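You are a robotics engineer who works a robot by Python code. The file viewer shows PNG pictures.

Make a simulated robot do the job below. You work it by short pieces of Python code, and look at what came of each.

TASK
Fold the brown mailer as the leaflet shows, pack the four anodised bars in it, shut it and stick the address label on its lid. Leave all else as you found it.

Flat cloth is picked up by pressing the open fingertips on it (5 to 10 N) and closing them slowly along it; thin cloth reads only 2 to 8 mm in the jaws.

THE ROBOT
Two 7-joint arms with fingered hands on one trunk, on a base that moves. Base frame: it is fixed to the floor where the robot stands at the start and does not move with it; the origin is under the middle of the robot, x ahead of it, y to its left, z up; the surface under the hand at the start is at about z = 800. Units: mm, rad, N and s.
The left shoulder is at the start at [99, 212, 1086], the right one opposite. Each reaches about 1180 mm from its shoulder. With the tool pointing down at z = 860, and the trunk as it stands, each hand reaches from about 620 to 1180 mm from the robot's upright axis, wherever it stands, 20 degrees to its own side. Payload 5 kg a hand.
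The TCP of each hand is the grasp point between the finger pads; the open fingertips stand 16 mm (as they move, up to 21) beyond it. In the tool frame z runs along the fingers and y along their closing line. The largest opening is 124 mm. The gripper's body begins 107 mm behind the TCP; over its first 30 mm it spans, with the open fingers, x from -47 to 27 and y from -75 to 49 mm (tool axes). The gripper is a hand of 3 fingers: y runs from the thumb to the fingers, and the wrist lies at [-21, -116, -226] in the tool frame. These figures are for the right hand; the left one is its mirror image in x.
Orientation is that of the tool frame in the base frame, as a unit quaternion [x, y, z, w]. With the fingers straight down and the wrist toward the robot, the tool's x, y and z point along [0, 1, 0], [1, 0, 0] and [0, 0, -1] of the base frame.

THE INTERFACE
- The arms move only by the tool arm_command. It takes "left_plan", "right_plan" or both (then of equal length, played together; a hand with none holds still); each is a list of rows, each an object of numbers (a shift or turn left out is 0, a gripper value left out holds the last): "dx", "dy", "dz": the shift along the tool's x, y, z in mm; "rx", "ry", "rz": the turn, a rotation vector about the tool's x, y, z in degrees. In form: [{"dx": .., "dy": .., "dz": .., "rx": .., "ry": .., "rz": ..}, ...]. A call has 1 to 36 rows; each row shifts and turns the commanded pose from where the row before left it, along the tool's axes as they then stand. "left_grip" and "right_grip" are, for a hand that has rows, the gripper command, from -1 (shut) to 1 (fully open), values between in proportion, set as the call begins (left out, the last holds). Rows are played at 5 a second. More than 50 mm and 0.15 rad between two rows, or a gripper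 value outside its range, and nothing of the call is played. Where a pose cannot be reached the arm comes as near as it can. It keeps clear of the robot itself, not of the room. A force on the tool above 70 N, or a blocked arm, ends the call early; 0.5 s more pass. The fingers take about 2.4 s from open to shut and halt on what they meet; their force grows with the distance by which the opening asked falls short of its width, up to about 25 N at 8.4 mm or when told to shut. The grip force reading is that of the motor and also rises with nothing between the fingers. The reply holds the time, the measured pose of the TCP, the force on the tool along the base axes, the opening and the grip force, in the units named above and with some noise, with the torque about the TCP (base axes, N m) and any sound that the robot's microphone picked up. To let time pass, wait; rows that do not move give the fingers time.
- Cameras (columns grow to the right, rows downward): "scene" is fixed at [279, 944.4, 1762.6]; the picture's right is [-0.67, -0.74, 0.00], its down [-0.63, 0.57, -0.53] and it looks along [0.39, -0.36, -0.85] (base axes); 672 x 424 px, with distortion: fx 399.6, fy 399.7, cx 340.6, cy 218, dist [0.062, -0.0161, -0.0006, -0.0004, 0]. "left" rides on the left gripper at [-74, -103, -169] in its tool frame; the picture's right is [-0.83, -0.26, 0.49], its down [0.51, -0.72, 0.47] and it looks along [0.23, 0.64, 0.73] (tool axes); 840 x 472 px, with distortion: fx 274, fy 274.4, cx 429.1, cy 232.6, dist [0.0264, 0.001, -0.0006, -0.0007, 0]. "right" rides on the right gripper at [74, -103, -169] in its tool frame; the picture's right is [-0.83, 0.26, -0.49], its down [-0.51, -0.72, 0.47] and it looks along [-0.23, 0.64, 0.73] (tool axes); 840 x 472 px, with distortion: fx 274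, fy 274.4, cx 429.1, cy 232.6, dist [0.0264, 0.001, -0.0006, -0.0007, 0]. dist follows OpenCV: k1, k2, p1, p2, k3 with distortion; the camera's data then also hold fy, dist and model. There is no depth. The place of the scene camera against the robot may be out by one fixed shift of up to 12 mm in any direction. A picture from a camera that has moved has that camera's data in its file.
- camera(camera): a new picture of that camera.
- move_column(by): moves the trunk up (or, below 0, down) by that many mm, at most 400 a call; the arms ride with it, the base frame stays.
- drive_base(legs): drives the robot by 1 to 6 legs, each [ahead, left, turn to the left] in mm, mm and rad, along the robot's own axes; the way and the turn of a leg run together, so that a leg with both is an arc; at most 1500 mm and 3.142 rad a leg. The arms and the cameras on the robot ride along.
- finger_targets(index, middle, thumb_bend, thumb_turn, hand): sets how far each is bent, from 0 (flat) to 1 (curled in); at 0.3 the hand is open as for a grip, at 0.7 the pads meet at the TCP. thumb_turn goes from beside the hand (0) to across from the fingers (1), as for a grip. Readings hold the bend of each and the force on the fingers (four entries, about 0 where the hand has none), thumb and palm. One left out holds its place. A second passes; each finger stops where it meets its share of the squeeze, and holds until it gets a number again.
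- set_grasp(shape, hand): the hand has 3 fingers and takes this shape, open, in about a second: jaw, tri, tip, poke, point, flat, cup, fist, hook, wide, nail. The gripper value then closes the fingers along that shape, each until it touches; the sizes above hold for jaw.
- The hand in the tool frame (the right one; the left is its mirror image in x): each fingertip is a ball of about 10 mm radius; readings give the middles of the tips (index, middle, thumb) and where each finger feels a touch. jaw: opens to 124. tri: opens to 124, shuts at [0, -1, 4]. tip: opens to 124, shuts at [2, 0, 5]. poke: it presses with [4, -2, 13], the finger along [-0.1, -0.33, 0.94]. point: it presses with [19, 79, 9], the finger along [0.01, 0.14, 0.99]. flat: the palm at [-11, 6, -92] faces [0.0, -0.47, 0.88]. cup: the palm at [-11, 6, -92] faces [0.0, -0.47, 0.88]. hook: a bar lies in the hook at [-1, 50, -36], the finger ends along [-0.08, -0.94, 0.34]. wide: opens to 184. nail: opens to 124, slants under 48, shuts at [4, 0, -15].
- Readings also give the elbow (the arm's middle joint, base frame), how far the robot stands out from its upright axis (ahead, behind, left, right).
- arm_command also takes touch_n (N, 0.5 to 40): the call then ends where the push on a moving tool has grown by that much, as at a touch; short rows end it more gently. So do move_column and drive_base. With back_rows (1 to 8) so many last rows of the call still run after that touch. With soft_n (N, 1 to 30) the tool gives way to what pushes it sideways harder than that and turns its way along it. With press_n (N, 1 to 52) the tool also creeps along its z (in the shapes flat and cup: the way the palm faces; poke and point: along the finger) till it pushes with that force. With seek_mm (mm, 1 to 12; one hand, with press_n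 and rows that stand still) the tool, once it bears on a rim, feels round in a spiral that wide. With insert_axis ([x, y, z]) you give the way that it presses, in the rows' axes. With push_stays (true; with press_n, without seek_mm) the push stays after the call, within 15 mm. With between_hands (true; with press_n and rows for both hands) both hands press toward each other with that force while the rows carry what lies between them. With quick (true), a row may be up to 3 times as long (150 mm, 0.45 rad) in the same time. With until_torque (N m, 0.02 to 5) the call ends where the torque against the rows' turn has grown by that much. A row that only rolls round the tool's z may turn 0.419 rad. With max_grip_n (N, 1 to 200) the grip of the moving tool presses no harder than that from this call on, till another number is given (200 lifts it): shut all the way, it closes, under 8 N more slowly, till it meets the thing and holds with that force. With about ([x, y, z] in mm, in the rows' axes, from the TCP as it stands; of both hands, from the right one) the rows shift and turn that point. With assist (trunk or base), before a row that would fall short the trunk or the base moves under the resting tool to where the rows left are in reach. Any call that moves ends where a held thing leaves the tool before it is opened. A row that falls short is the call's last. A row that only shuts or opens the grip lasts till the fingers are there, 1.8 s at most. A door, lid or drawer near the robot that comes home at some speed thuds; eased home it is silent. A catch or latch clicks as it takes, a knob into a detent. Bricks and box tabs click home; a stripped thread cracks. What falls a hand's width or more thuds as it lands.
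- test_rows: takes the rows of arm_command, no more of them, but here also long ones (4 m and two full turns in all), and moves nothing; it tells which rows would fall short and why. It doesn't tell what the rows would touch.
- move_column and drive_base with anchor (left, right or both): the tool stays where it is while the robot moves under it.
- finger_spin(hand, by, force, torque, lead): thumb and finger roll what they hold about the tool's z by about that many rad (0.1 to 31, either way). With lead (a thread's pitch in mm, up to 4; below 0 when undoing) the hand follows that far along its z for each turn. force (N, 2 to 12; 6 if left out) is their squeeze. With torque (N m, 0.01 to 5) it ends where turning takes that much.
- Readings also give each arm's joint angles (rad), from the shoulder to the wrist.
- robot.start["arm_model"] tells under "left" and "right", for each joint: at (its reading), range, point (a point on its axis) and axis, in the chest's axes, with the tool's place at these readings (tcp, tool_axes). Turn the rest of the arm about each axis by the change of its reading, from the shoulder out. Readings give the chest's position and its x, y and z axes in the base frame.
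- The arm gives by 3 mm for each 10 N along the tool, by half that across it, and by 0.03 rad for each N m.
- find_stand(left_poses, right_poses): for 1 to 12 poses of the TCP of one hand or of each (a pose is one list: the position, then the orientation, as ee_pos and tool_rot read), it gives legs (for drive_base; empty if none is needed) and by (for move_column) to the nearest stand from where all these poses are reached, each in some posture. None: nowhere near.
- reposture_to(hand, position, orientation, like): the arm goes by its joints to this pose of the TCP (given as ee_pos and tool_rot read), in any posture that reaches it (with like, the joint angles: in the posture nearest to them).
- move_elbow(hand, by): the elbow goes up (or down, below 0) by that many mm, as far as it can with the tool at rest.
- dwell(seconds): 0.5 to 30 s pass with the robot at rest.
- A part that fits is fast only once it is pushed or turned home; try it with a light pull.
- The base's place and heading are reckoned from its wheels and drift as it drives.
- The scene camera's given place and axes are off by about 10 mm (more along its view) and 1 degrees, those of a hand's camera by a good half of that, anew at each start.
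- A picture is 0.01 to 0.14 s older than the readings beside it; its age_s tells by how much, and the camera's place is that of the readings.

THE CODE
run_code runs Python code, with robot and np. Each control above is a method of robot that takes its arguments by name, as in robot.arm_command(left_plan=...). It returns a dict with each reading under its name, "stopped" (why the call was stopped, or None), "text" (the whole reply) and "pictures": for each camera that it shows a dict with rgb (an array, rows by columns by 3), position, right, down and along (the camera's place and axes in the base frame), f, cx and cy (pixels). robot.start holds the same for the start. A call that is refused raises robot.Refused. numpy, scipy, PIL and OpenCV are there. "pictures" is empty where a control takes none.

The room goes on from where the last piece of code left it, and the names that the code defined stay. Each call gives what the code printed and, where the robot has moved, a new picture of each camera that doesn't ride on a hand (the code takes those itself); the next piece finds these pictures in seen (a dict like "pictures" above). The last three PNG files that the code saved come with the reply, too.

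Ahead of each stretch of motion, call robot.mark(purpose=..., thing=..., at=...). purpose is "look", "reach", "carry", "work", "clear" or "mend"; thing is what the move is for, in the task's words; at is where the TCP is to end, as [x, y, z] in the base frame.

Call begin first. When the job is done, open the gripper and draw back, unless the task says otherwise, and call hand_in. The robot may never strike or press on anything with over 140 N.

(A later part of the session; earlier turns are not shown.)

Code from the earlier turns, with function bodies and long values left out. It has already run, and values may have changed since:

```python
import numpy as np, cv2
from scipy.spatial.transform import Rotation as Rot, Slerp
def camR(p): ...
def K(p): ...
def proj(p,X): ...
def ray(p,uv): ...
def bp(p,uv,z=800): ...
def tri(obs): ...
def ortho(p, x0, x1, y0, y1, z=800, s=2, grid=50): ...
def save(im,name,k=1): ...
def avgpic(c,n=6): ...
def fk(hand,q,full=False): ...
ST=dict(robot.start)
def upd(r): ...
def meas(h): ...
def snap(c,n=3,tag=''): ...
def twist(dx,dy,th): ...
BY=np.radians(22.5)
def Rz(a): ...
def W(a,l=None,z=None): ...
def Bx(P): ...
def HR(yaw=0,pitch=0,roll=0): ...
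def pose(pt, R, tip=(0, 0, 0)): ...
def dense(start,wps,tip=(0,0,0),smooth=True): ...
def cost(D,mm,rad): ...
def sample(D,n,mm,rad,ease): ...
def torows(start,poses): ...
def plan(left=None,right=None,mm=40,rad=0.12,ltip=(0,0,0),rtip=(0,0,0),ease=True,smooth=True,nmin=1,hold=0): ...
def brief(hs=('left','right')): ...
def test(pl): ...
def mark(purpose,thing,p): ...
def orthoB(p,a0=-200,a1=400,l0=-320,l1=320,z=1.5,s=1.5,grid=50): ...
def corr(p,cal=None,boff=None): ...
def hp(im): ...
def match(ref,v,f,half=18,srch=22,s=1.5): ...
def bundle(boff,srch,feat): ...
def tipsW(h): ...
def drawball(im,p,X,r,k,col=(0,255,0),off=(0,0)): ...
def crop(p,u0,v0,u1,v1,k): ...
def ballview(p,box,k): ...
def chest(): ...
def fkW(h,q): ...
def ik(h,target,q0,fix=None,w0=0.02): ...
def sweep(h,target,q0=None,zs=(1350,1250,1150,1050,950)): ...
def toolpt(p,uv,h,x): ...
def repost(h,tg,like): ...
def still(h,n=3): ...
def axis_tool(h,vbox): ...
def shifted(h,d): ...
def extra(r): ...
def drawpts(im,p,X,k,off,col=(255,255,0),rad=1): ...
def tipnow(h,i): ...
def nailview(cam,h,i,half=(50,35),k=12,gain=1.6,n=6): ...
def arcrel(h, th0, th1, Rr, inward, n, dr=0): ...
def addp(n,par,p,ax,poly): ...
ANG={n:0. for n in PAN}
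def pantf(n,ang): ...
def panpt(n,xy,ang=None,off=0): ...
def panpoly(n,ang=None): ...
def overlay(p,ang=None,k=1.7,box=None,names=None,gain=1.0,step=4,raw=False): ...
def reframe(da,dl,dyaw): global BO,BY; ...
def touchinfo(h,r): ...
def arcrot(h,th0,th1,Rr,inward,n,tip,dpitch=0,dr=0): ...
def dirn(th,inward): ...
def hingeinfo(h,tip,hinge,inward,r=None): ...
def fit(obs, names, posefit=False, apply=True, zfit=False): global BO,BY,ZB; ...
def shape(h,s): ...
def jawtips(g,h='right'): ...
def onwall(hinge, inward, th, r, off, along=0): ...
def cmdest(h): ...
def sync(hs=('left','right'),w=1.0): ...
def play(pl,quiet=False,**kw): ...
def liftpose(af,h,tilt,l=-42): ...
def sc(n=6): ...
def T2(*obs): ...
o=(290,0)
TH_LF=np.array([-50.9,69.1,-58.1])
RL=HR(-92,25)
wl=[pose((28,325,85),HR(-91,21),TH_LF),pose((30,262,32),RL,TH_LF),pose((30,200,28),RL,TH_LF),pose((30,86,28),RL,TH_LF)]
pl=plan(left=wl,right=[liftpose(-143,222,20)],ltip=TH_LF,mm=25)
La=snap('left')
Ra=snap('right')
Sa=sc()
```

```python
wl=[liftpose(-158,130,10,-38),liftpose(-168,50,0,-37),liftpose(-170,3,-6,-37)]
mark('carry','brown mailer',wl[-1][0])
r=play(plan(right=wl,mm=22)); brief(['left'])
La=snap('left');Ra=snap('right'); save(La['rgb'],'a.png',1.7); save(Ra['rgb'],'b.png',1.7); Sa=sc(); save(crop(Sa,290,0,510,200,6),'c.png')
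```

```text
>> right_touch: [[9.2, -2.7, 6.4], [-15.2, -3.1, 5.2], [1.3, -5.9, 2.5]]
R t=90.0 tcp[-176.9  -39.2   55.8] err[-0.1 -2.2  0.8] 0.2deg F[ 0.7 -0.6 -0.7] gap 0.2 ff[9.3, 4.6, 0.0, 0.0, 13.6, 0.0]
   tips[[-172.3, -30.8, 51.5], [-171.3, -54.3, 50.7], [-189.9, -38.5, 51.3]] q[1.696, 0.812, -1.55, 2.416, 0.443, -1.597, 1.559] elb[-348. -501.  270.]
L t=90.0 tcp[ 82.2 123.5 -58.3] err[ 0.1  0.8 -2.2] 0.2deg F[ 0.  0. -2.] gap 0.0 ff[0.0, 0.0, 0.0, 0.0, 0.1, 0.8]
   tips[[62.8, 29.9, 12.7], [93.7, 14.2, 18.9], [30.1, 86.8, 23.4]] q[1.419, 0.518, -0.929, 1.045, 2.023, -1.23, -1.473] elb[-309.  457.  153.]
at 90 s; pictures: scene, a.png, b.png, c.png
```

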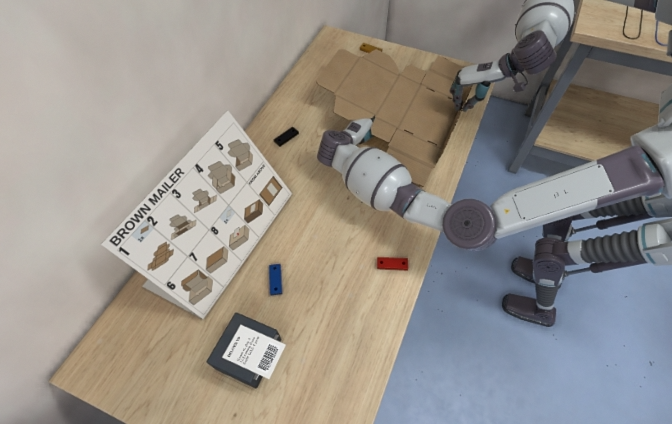

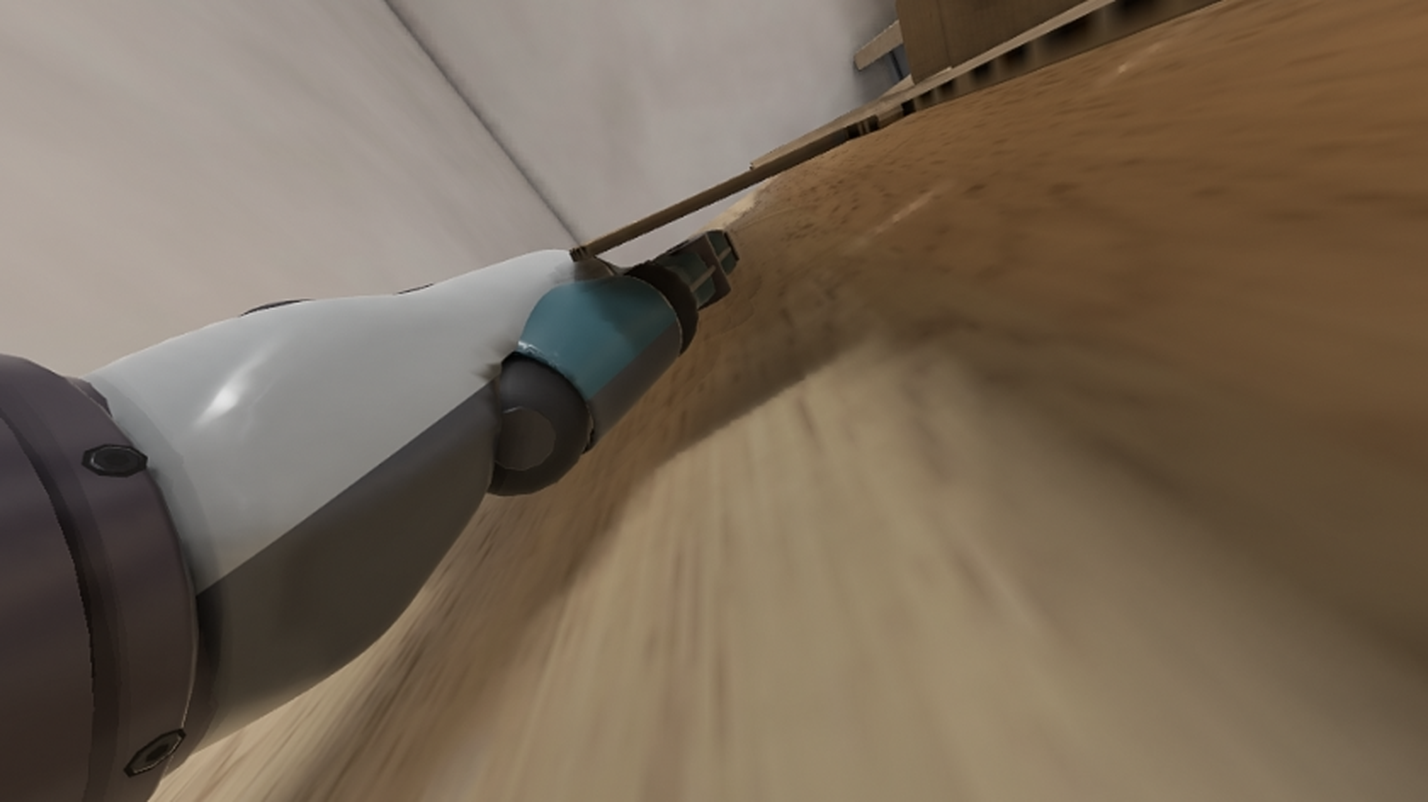

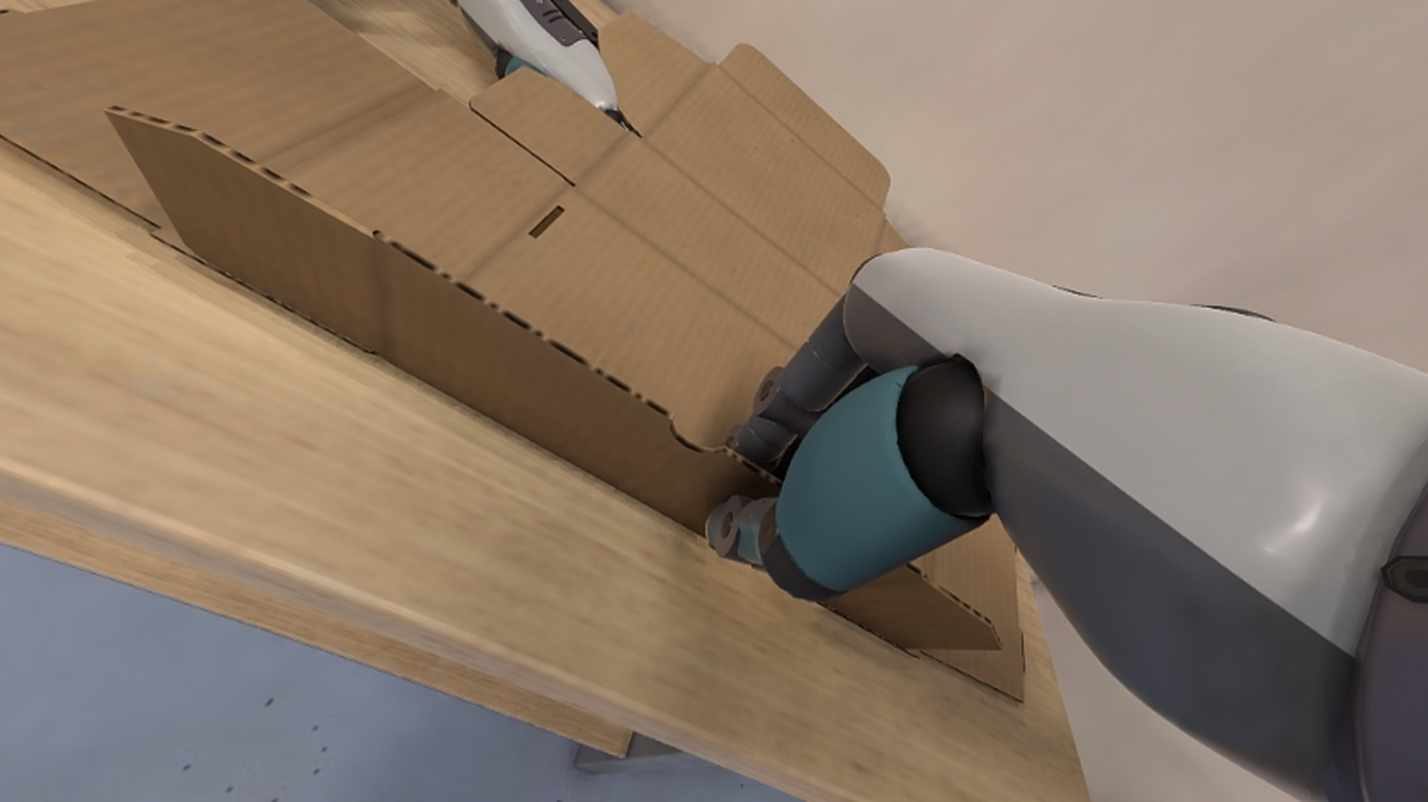

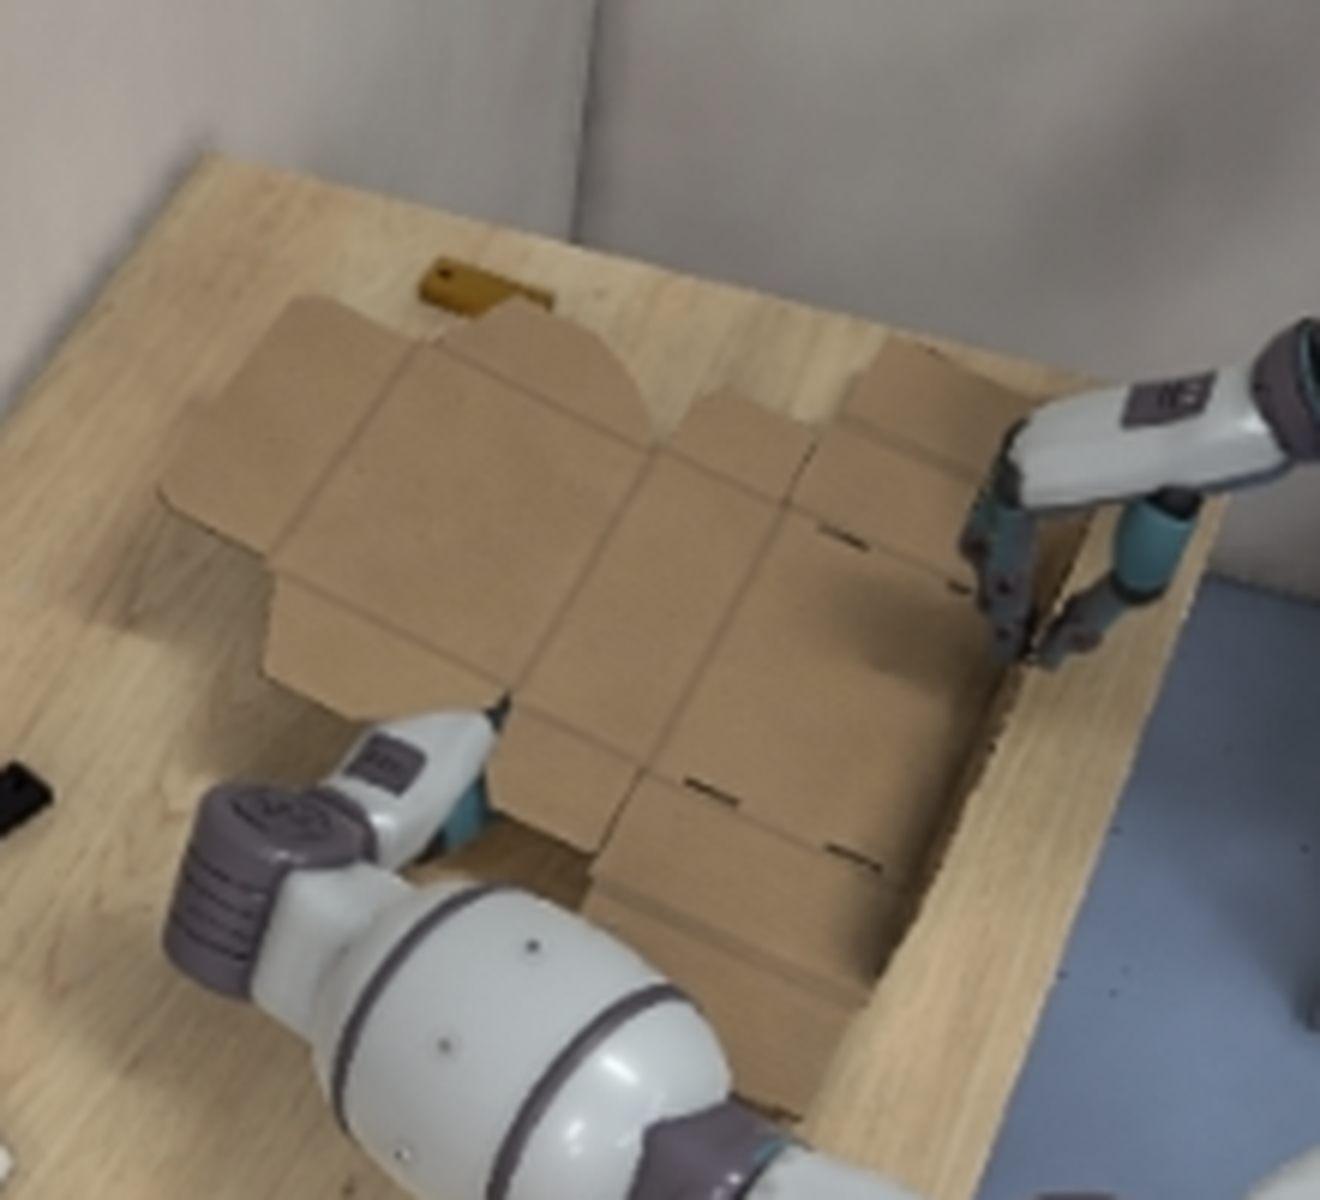

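```python
reframe(-93.5,2,0)
POKE_R=np.array([4.1,0.5,3.7])
mark('clear','brown mailer',W(-80,-45,110))
play(plan(right=[shifted('right',(0,0,1))],nmin=3),right_grip=-0.4,quiet=True)
pH=pose((-28,-70,55),HR(85,22),POKE_R)
mark('reach','brown mailer',pH[0])
pl=plan(right=[pose((-80,-42,108),HR(3,6)),pose((-45,-65,125),HR(45,14)),pose((-28,-70,110),HR(80,20))]); test(pl)
play(pl)
shape('right','poke')
play(plan(right=[pose((-28,-70,36),HR(85,22),POKE_R)],mm=25))
Ra=snap('right'); save(Ra['rgb'],'b.png',1.7); Sa=sc(); save(crop(Sa,290,0,510,200,6),'c.png')
```

```text
test: every row is in reach
right fingertips at the last pose, as now bent (base frame): [[808.0, 10.0, 915.0], [832.0, 16.0, 915.0], [828.0, -41.0, 897.0]]
R t=95.5 tcp[-28.4 -69.7 110.5] err[-0.4  0.3  0.5] 0.1deg F[ 0.1 -0.   0.5] gap 37.8 ff[0.0, 0.0, 0.0, 0.1, 0.0, 0.1]
   tips[[-32.7, -41.1, 115.4], [-7.6, -44.9, 115.4], [-33.4, -94.7, 97.7]] q[1.833, 1.077, -1.534, 2.004, 2.087, -0.637, -0.876] elb[-334. -582.  344.]
  shape right poke [[2.5, 7.6, 6.2], [-12.9, -3.7, -54.3], [14.9, -1.6, -44.5]] [0.66, 0.92, 1.0, 0.92]
R t=98.7 tcp[-23.3 -73.   38.9] err[ 0.8 -0.8 -0.3] 0.2deg F[ 0.1 -0.  -0.8] gap 0.0 ff[0.0, 0.0, 0.1, 0.0, 0.0, 0.0]
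   tips[[-27.3, -69.6, 36.0], [-12.8, -99.3, 90.1], [-33.9, -93.9, 83.7]] q[1.67, 1.028, -1.48, 1.887, 2.204, -0.677, -1.155] elb[-325. -570.  297.]
at 99 s; pictures: scene, b.png, c.png
```

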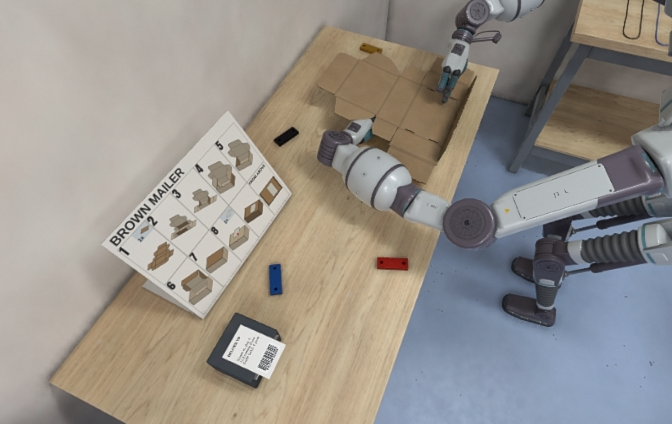

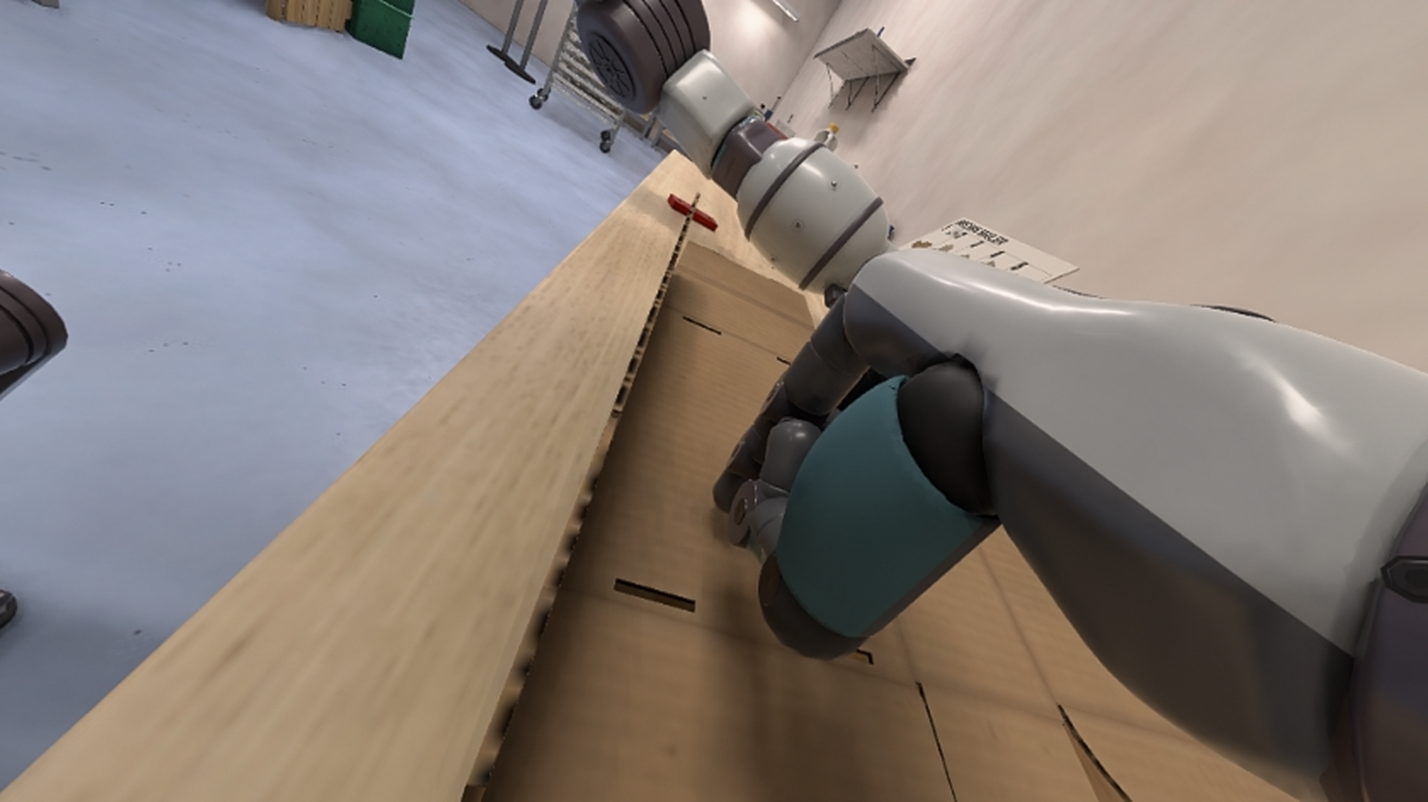

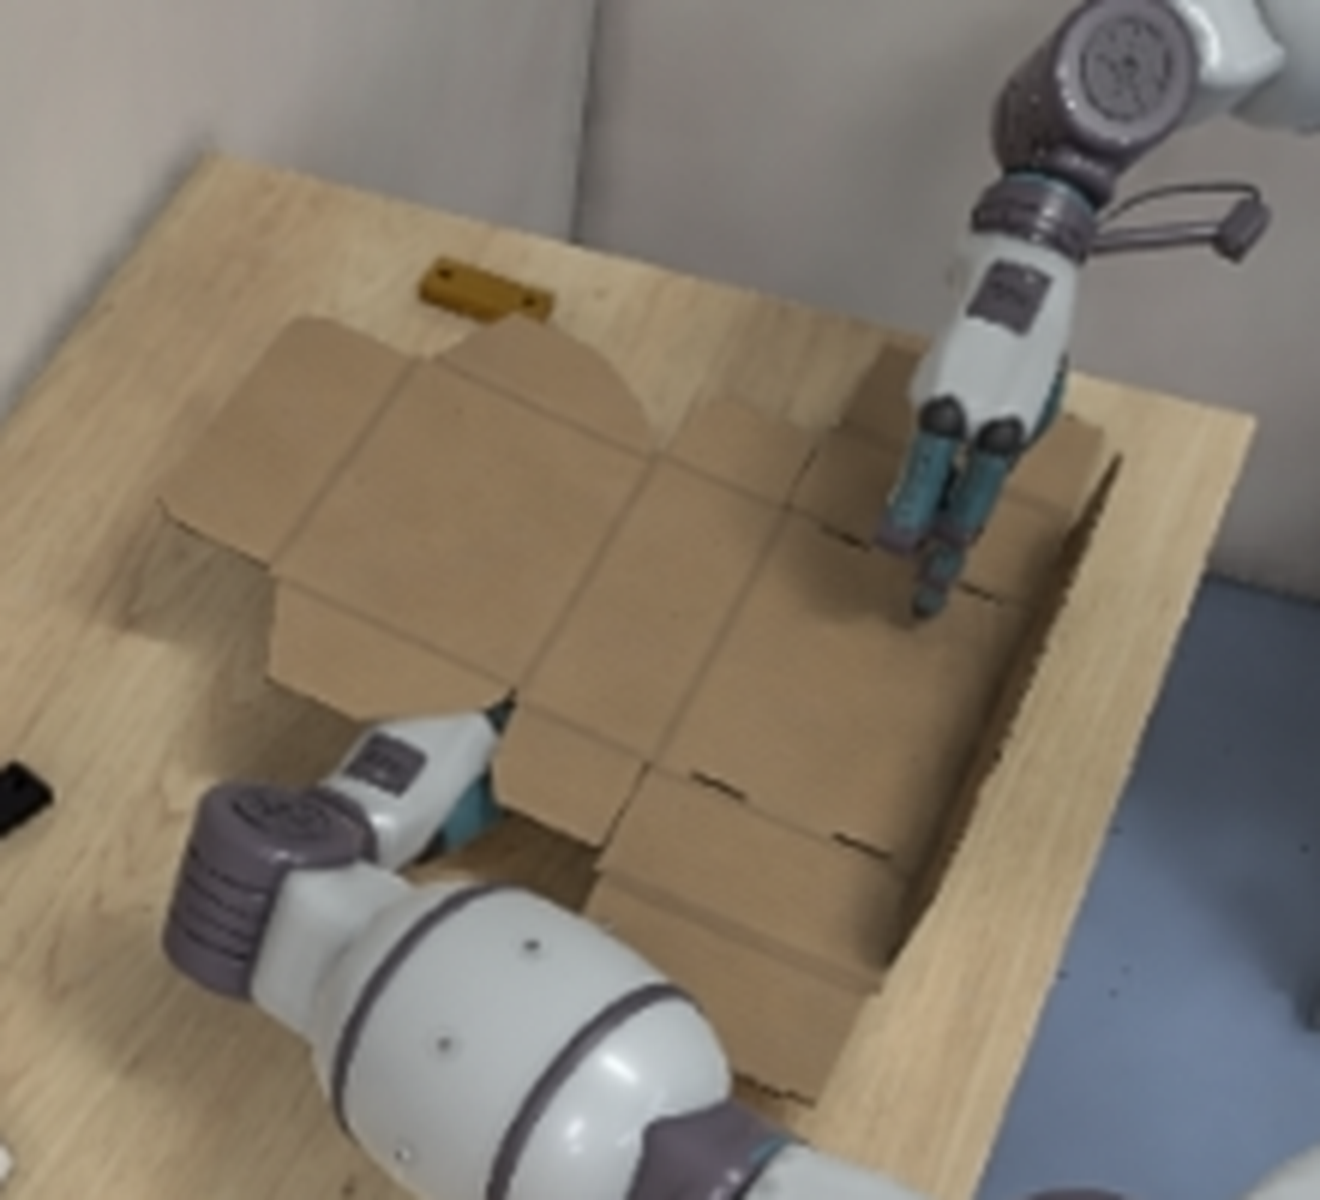

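```python
def Rl(deg): return Rot.from_rotvec(Rz(BY)@np.array([0,1,0.])*np.radians(deg)).as_matrix()
def Ra_(deg): return Rot.from_rotvec(Rz(BY)@np.array([1,0,0.])*np.radians(deg)).as_matrix()
RL=Rl(15)@HR(-94,25)
pH=pose((-28,-70,15),HR(85,22),POKE_R)
mark('work','brown mailer',pH[0])
r=play(plan(left=[pose((126,84,42),RL,TH_LF)],right=[pH],ltip=TH_LF,mm=4,rad=0.05,ease=False))
r=play(still('right',4),press_n=28,push_stays=True,insert_axis=axis_tool('right',(0,0,-1))); touchinfo('right',r); touchinfo('left',r); brief(['left'])
La=snap('left');Ra=snap('right'); ANG['back']=45; save(overlay(La),'a.png'); save(overlay(Ra),'b.png'); Sa=sc(); save(overlay(Sa,k=6,box=(290,0,510,200),step=6),'c.png')
```

```text
>> left_touch: [-, -, [-60.5, 75.5, -58.3]] | right_touch: [[-2.7, 4.4, 14.0], -, -]
L t=100.4 tcp[155.2 119.4 -53.2] err[-1.2  1.  -2.3] 0.7deg F[-0.   0.2 -6.2] gap 119.2 ff[0.0, 0.0, 0.0, 0.0, 5.6, 0.0]
   tips[[153.0, 24.5, 26.8], [182.7, 9.4, 18.9], [124.2, 83.4, 37.7]] q[1.466, 0.449, -0.955, 0.883, 2.073, -1.412, -1.344] elb[-192.  424.  167.]
R t=100.4 tcp[-24.6 -72.5  25.2] err[-0.5 -0.3  7. ] 0.6deg F[-0.5 -1.9 15.9] gap 0.0 ff[16.1, 0.1, 0.0, 0.0, 0.0, 0.0]
   tips[[-27.9, -68.9, 22.8], [-14.3, -99.2, 76.2], [-35.4, -93.8, 69.8]] q[1.648, 1.023, -1.485, 1.873, 2.218, -0.661, -1.196] elb[-331. -569.  290.]
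  >> left_mean force: [0.11, 1.14, -8.18] | left_touch: [-, -, [-58.9, 78.5, -58.8]] | right_mean force: [-0.01, -1.85, 23.68] | right_still pressing with: 28 | right_touch: [[-2.7, 4.0, 13.1], -, -]
R t=101.8 tcp[-22.9 -71.3  24.2] err[1.4 0.5 4.7] 0.7deg F[ 0.8 -1.1 25. ] gap 0.0 ff[25.7, 0.1, 0.0, 0.0, 0.1, 0.0]
   tips[[-26.3, -68.8, 21.0], [-12.9, -98.0, 75.3], [-33.9, -92.6, 68.7]] q[1.637, 1.021, -1.478, 1.869, 2.222, -0.66, -1.206] elb[-327. -570.  286.]
  touch right 0 rel ball (box axes) [ 7.   5.9 -7.3] at [-19.3 -62.8  13.7]
  touch left 2 rel ball (box axes) [-9.2 -6.8  7.3] at [119.3  75.8  44.7]
L t=101.8 tcp[157.4 119.  -54.2] err[ 1.5 -0.1 -3. ] 0.5deg F[-0.5  1.2 -9. ] gap 119.2 ff[0.1, 0.1, 0.0, 0.0, 8.1, 0.0]
   tips[[154.9, 24.1, 25.8], [184.6, 9.0, 18.0], [128.6, 82.6, 37.4]] q[1.466, 0.447, -0.953, 0.88, 2.072, -1.412, -1.349] elb[-192.  423.  166.]
at 102 s; pictures: scene, a.png, b.png, c.png
```

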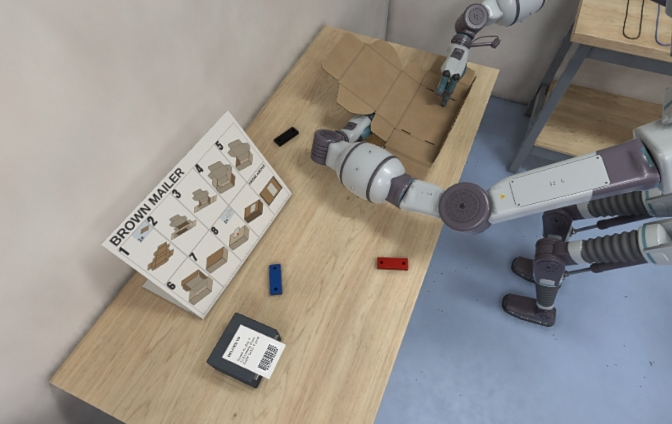

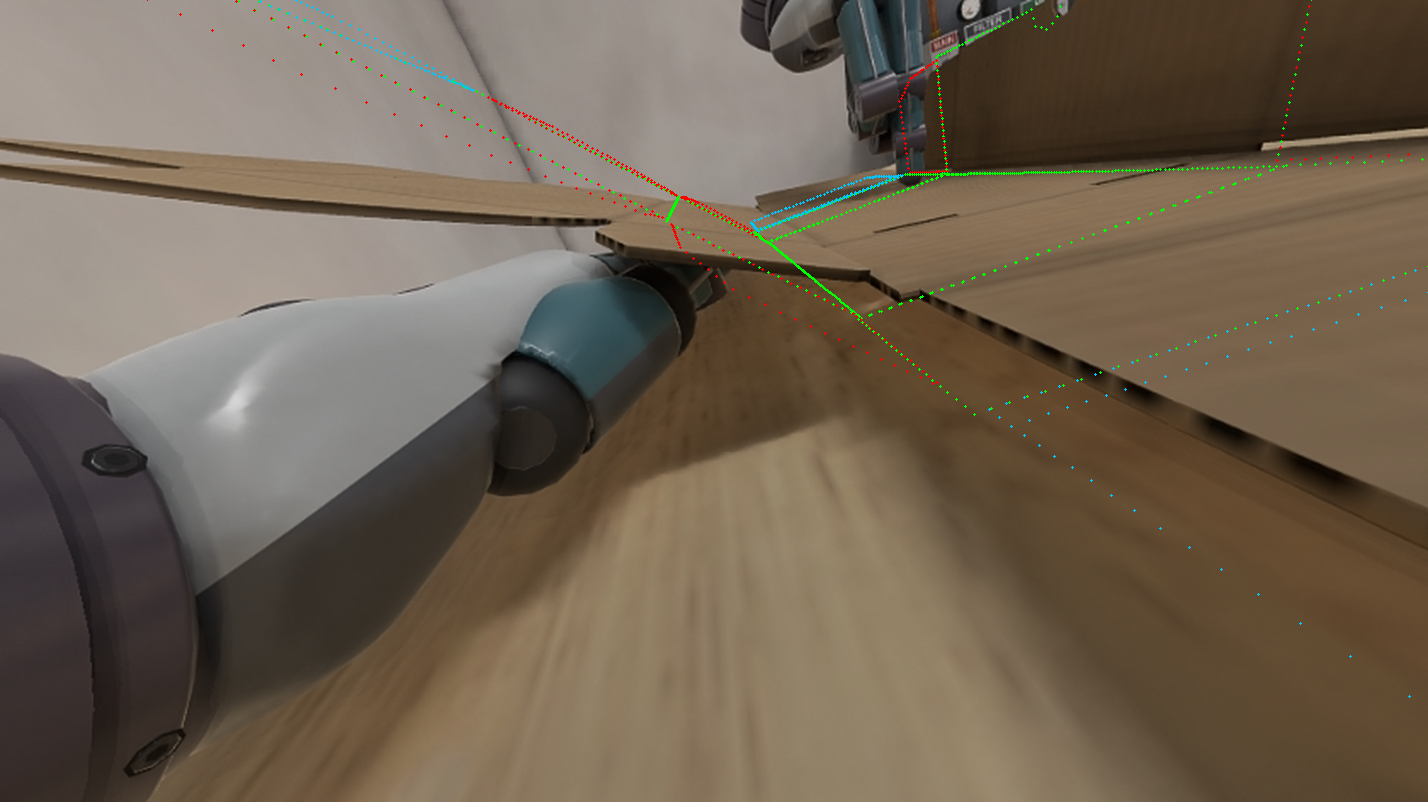

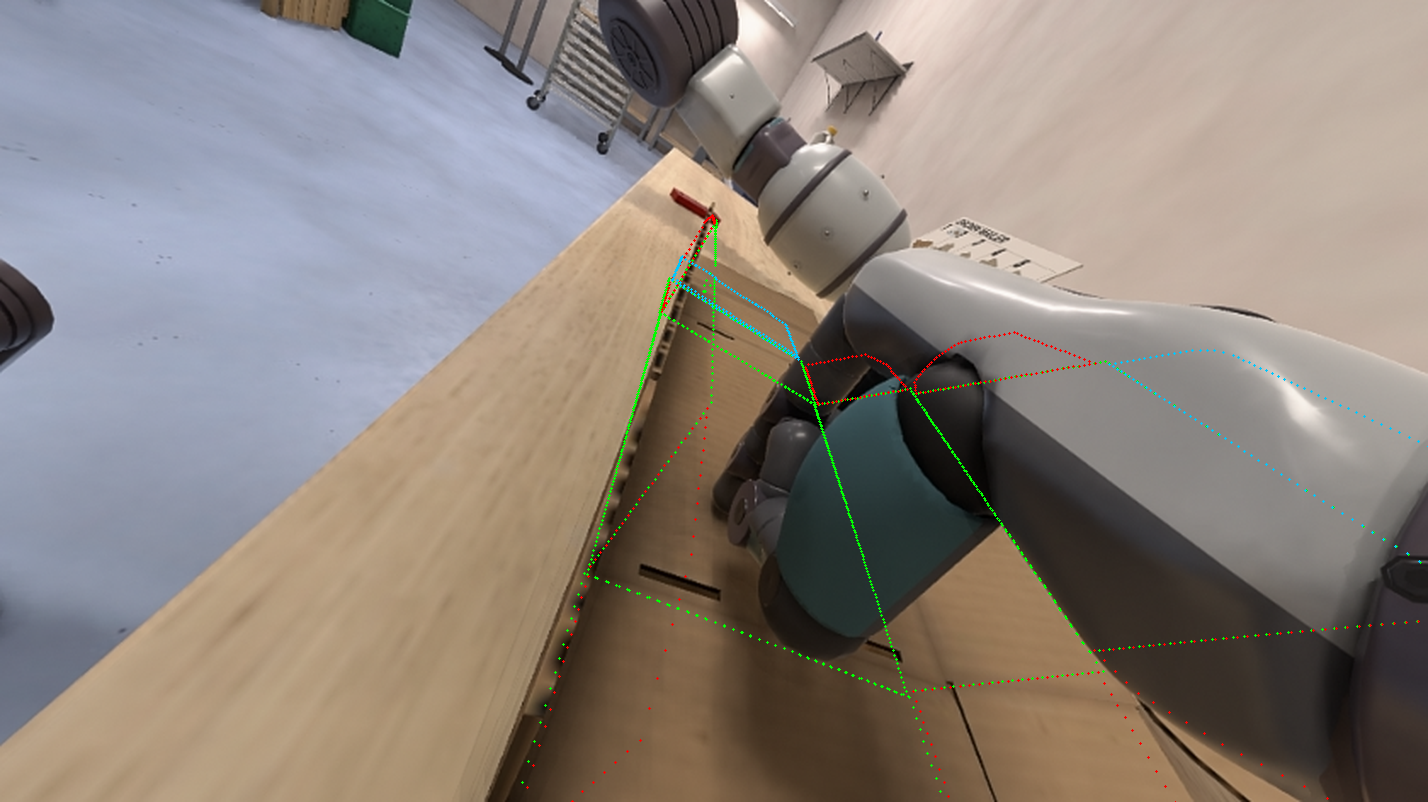

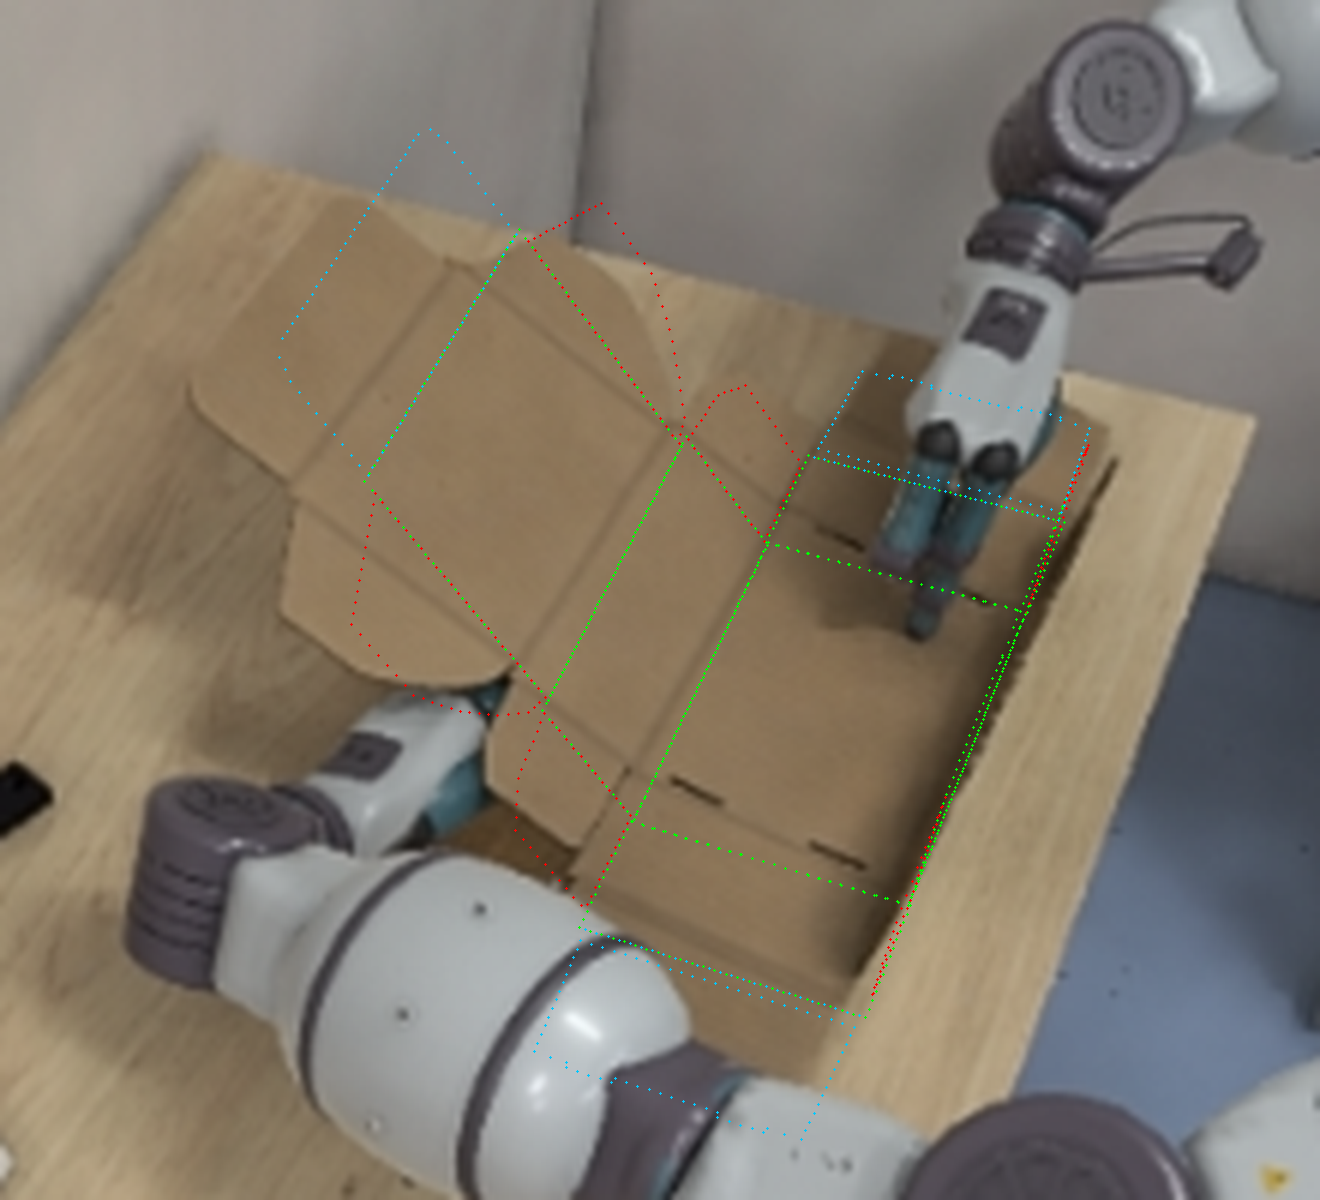

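```python
mark('work','brown mailer',shifted('right',(0,0,-9))[0])
r=play(still('right',9),press_n=38,push_stays=True,insert_axis=axis_tool('right',(0,0,-1))); touchinfo('right',r); touchinfo('left',r); brief(['left'])
La=snap('left');Ra=snap('right'); save(overlay(La),'a.png'); save(overlay(Ra),'b.png'); Sa=sc(); save(overlay(Sa,k=6,box=(290,0,510,200),step=6),'c.png')
```

```text
>> left_mean force: [2.47, 1.93, -4.13] | left_touch: [-, -, [-61.5, 79.2, -58.9]] | right_mean force: [-2.18, 0.9, 32.88] | right_still pressing with: 38 | right_touch: [[9.6, 5.0, 15.0], -, -]
R t=104.1 tcp[-24.7 -70.4  15.3] err[-1.8 -0.6 -1.9] 0.8deg F[ 4.5  3.5 36.6] gap 0.0 ff[35.9, 0.1, 0.0, 0.0, 0.0, 0.0]
   tips[[-30.1, -67.5, 11.8], [-14.2, -97.7, 66.0], [-35.3, -92.2, 59.7]] q[1.611, 1.011, -1.464, 1.85, 2.236, -0.665, -1.229] elb[-328. -566.  280.]
  touch right 0 rel ball (box axes) [-3.2  8.4 -8.3] at [-33.3 -59.1   3.5]
  touch left 2 rel ball (box axes) [-10.3  -7.5   7. ] at [116.9  75.9  50.9]
L t=104.1 tcp[155.7 118.6 -50.1] err[-0.2 -0.4  1.1] 0.7deg F[ 4.4  0.7 -1. ] gap 119.2 ff[0.0, 0.0, 0.1, 0.1, 3.7, 0.0]
   tips[[155.0, 24.6, 31.0], [184.6, 9.7, 22.9], [127.2, 83.5, 43.9]] q[1.47, 0.443, -0.949, 0.869, 2.082, -1.421, -1.337] elb[-191.  423.  166.]
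at 104 s; pictures: scene, a.png, b.png, c.png
```

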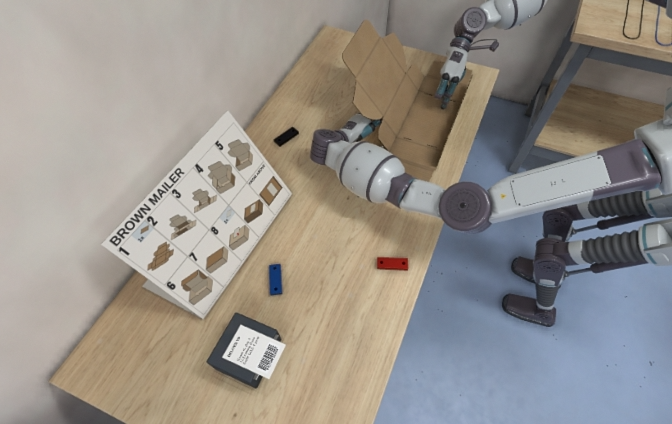

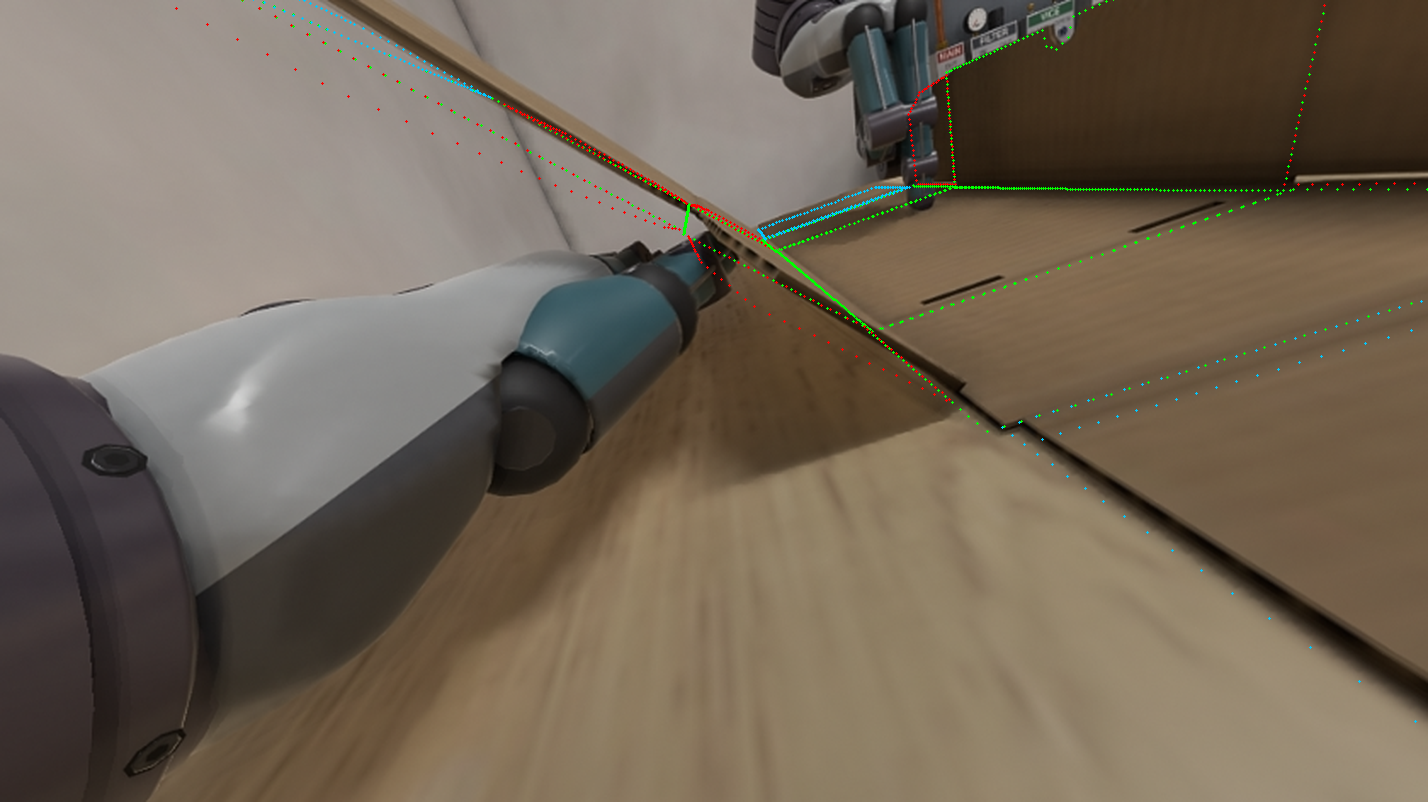

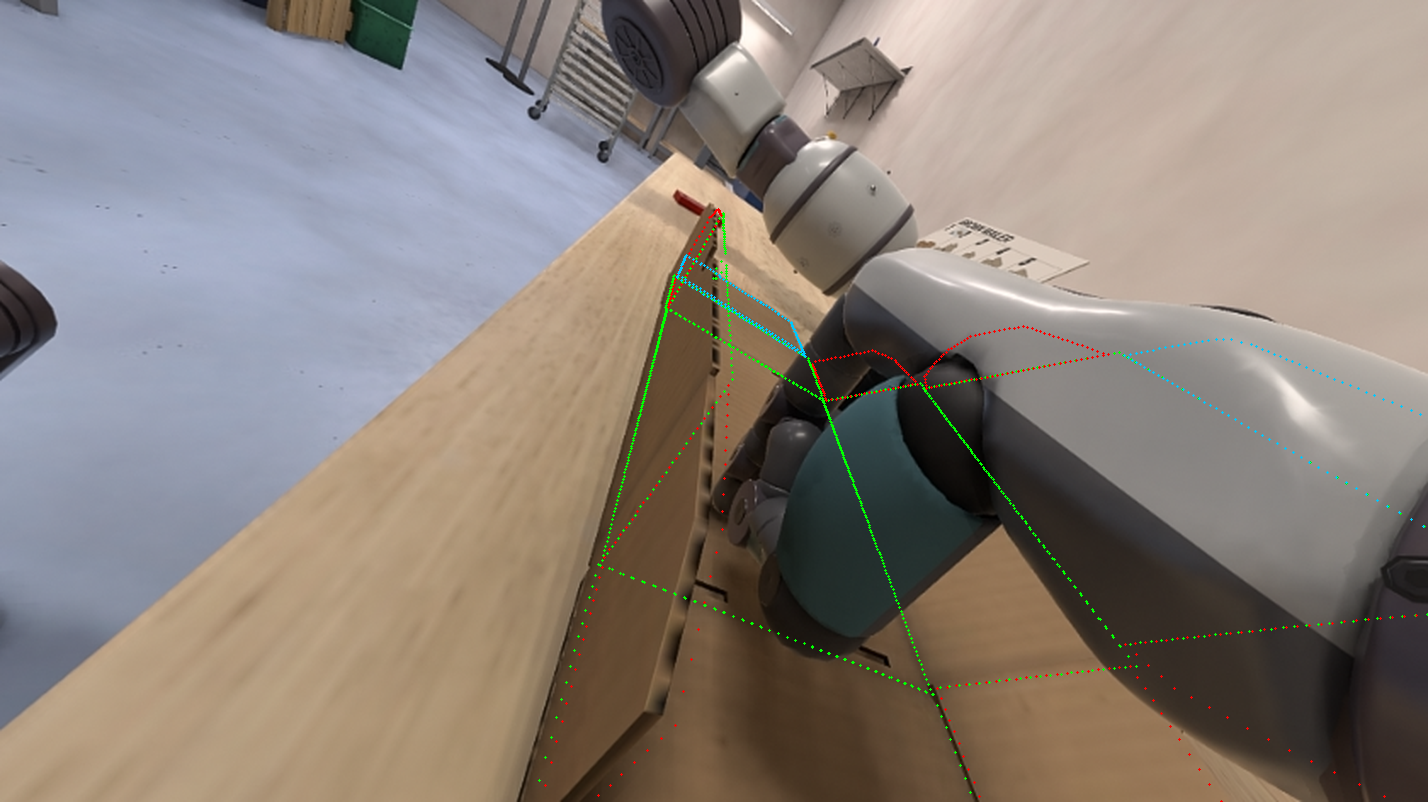

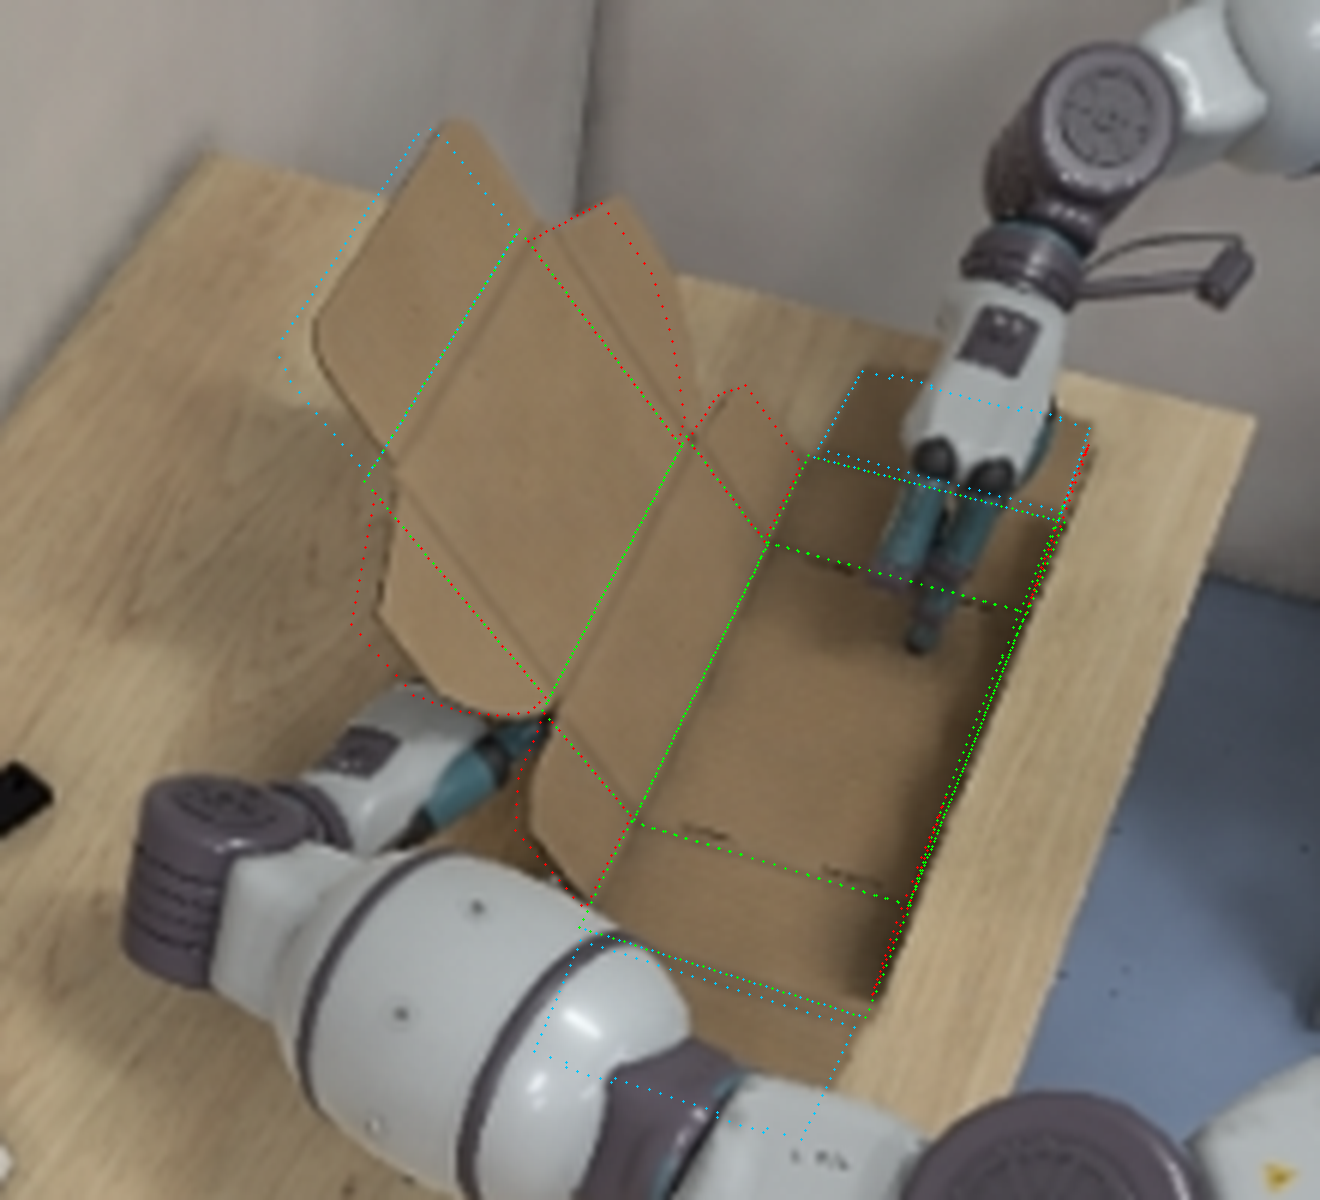

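```python
sync(['left'])
Hb=(77,84,1.5); Bk=(-1,0,0)
w=[pose(onwall(Hb,Bk,th,65,12.5),RL,TH_LF) for th in np.linspace(50,110,9)[1:]]
mark('work','brown mailer',w[-1][0])
r=play({'left':w+w[-1:]*2}); touchinfo('left',r); brief(['right'])
ANG['back']=110
La=snap('left');Ra=snap('right'); save(overlay(La),'a.png'); save(overlay(Ra),'b.png'); Sa=sc(); save(overlay(Sa,k=6,box=(290,0,510,200),step=6),'c.png')
```

```text
>> left_mean force: [3.06, 1.0, 0.15] | left_touch: [-, -, [-57.5, 73.6, -47.0]] | right_mean force: [-3.83, 3.99, 37.27] | right_still pressing with: 38 | right_touch: [[8.3, 3.9, 14.9], -, -]
L t=107.0 tcp[ 97.2 119.4 -24.5] err[0.3 1.  1.5] 0.4deg F[ 3.2 -1.4 -0.1] gap 119.2 ff[0.0, 0.0, 0.1, 0.0, 2.7, 0.0]
   tips[[94.5, 25.1, 56.1], [124.1, 9.9, 48.4], [67.7, 84.0, 68.4]] q[1.386, 0.586, -0.941, 1.201, 2.087, -1.323, -1.208] elb[-234.  484.  158.]
  touch left 2 rel ball (box axes) [-10.5  -7.6  -6.4] at [57.1 76.4 62. ]
R t=107.0 tcp[-25.2 -69.6  14.4] err[-0.  -0.6  9. ] 0.4deg F[-2.1  5.7 37.9] gap 0.0 ff[37.3, 0.0, 0.0, 0.0, 0.0, 0.0]
   tips[[-29.6, -66.8, 11.4], [-14.5, -96.9, 65.0], [-35.7, -91.6, 58.7]] q[1.609, 1.009, -1.461, 1.85, 2.241, -0.672, -1.234] elb[-327. -563.  277.]
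at 107 s; pictures: scene, a.png, b.png, c.png
```

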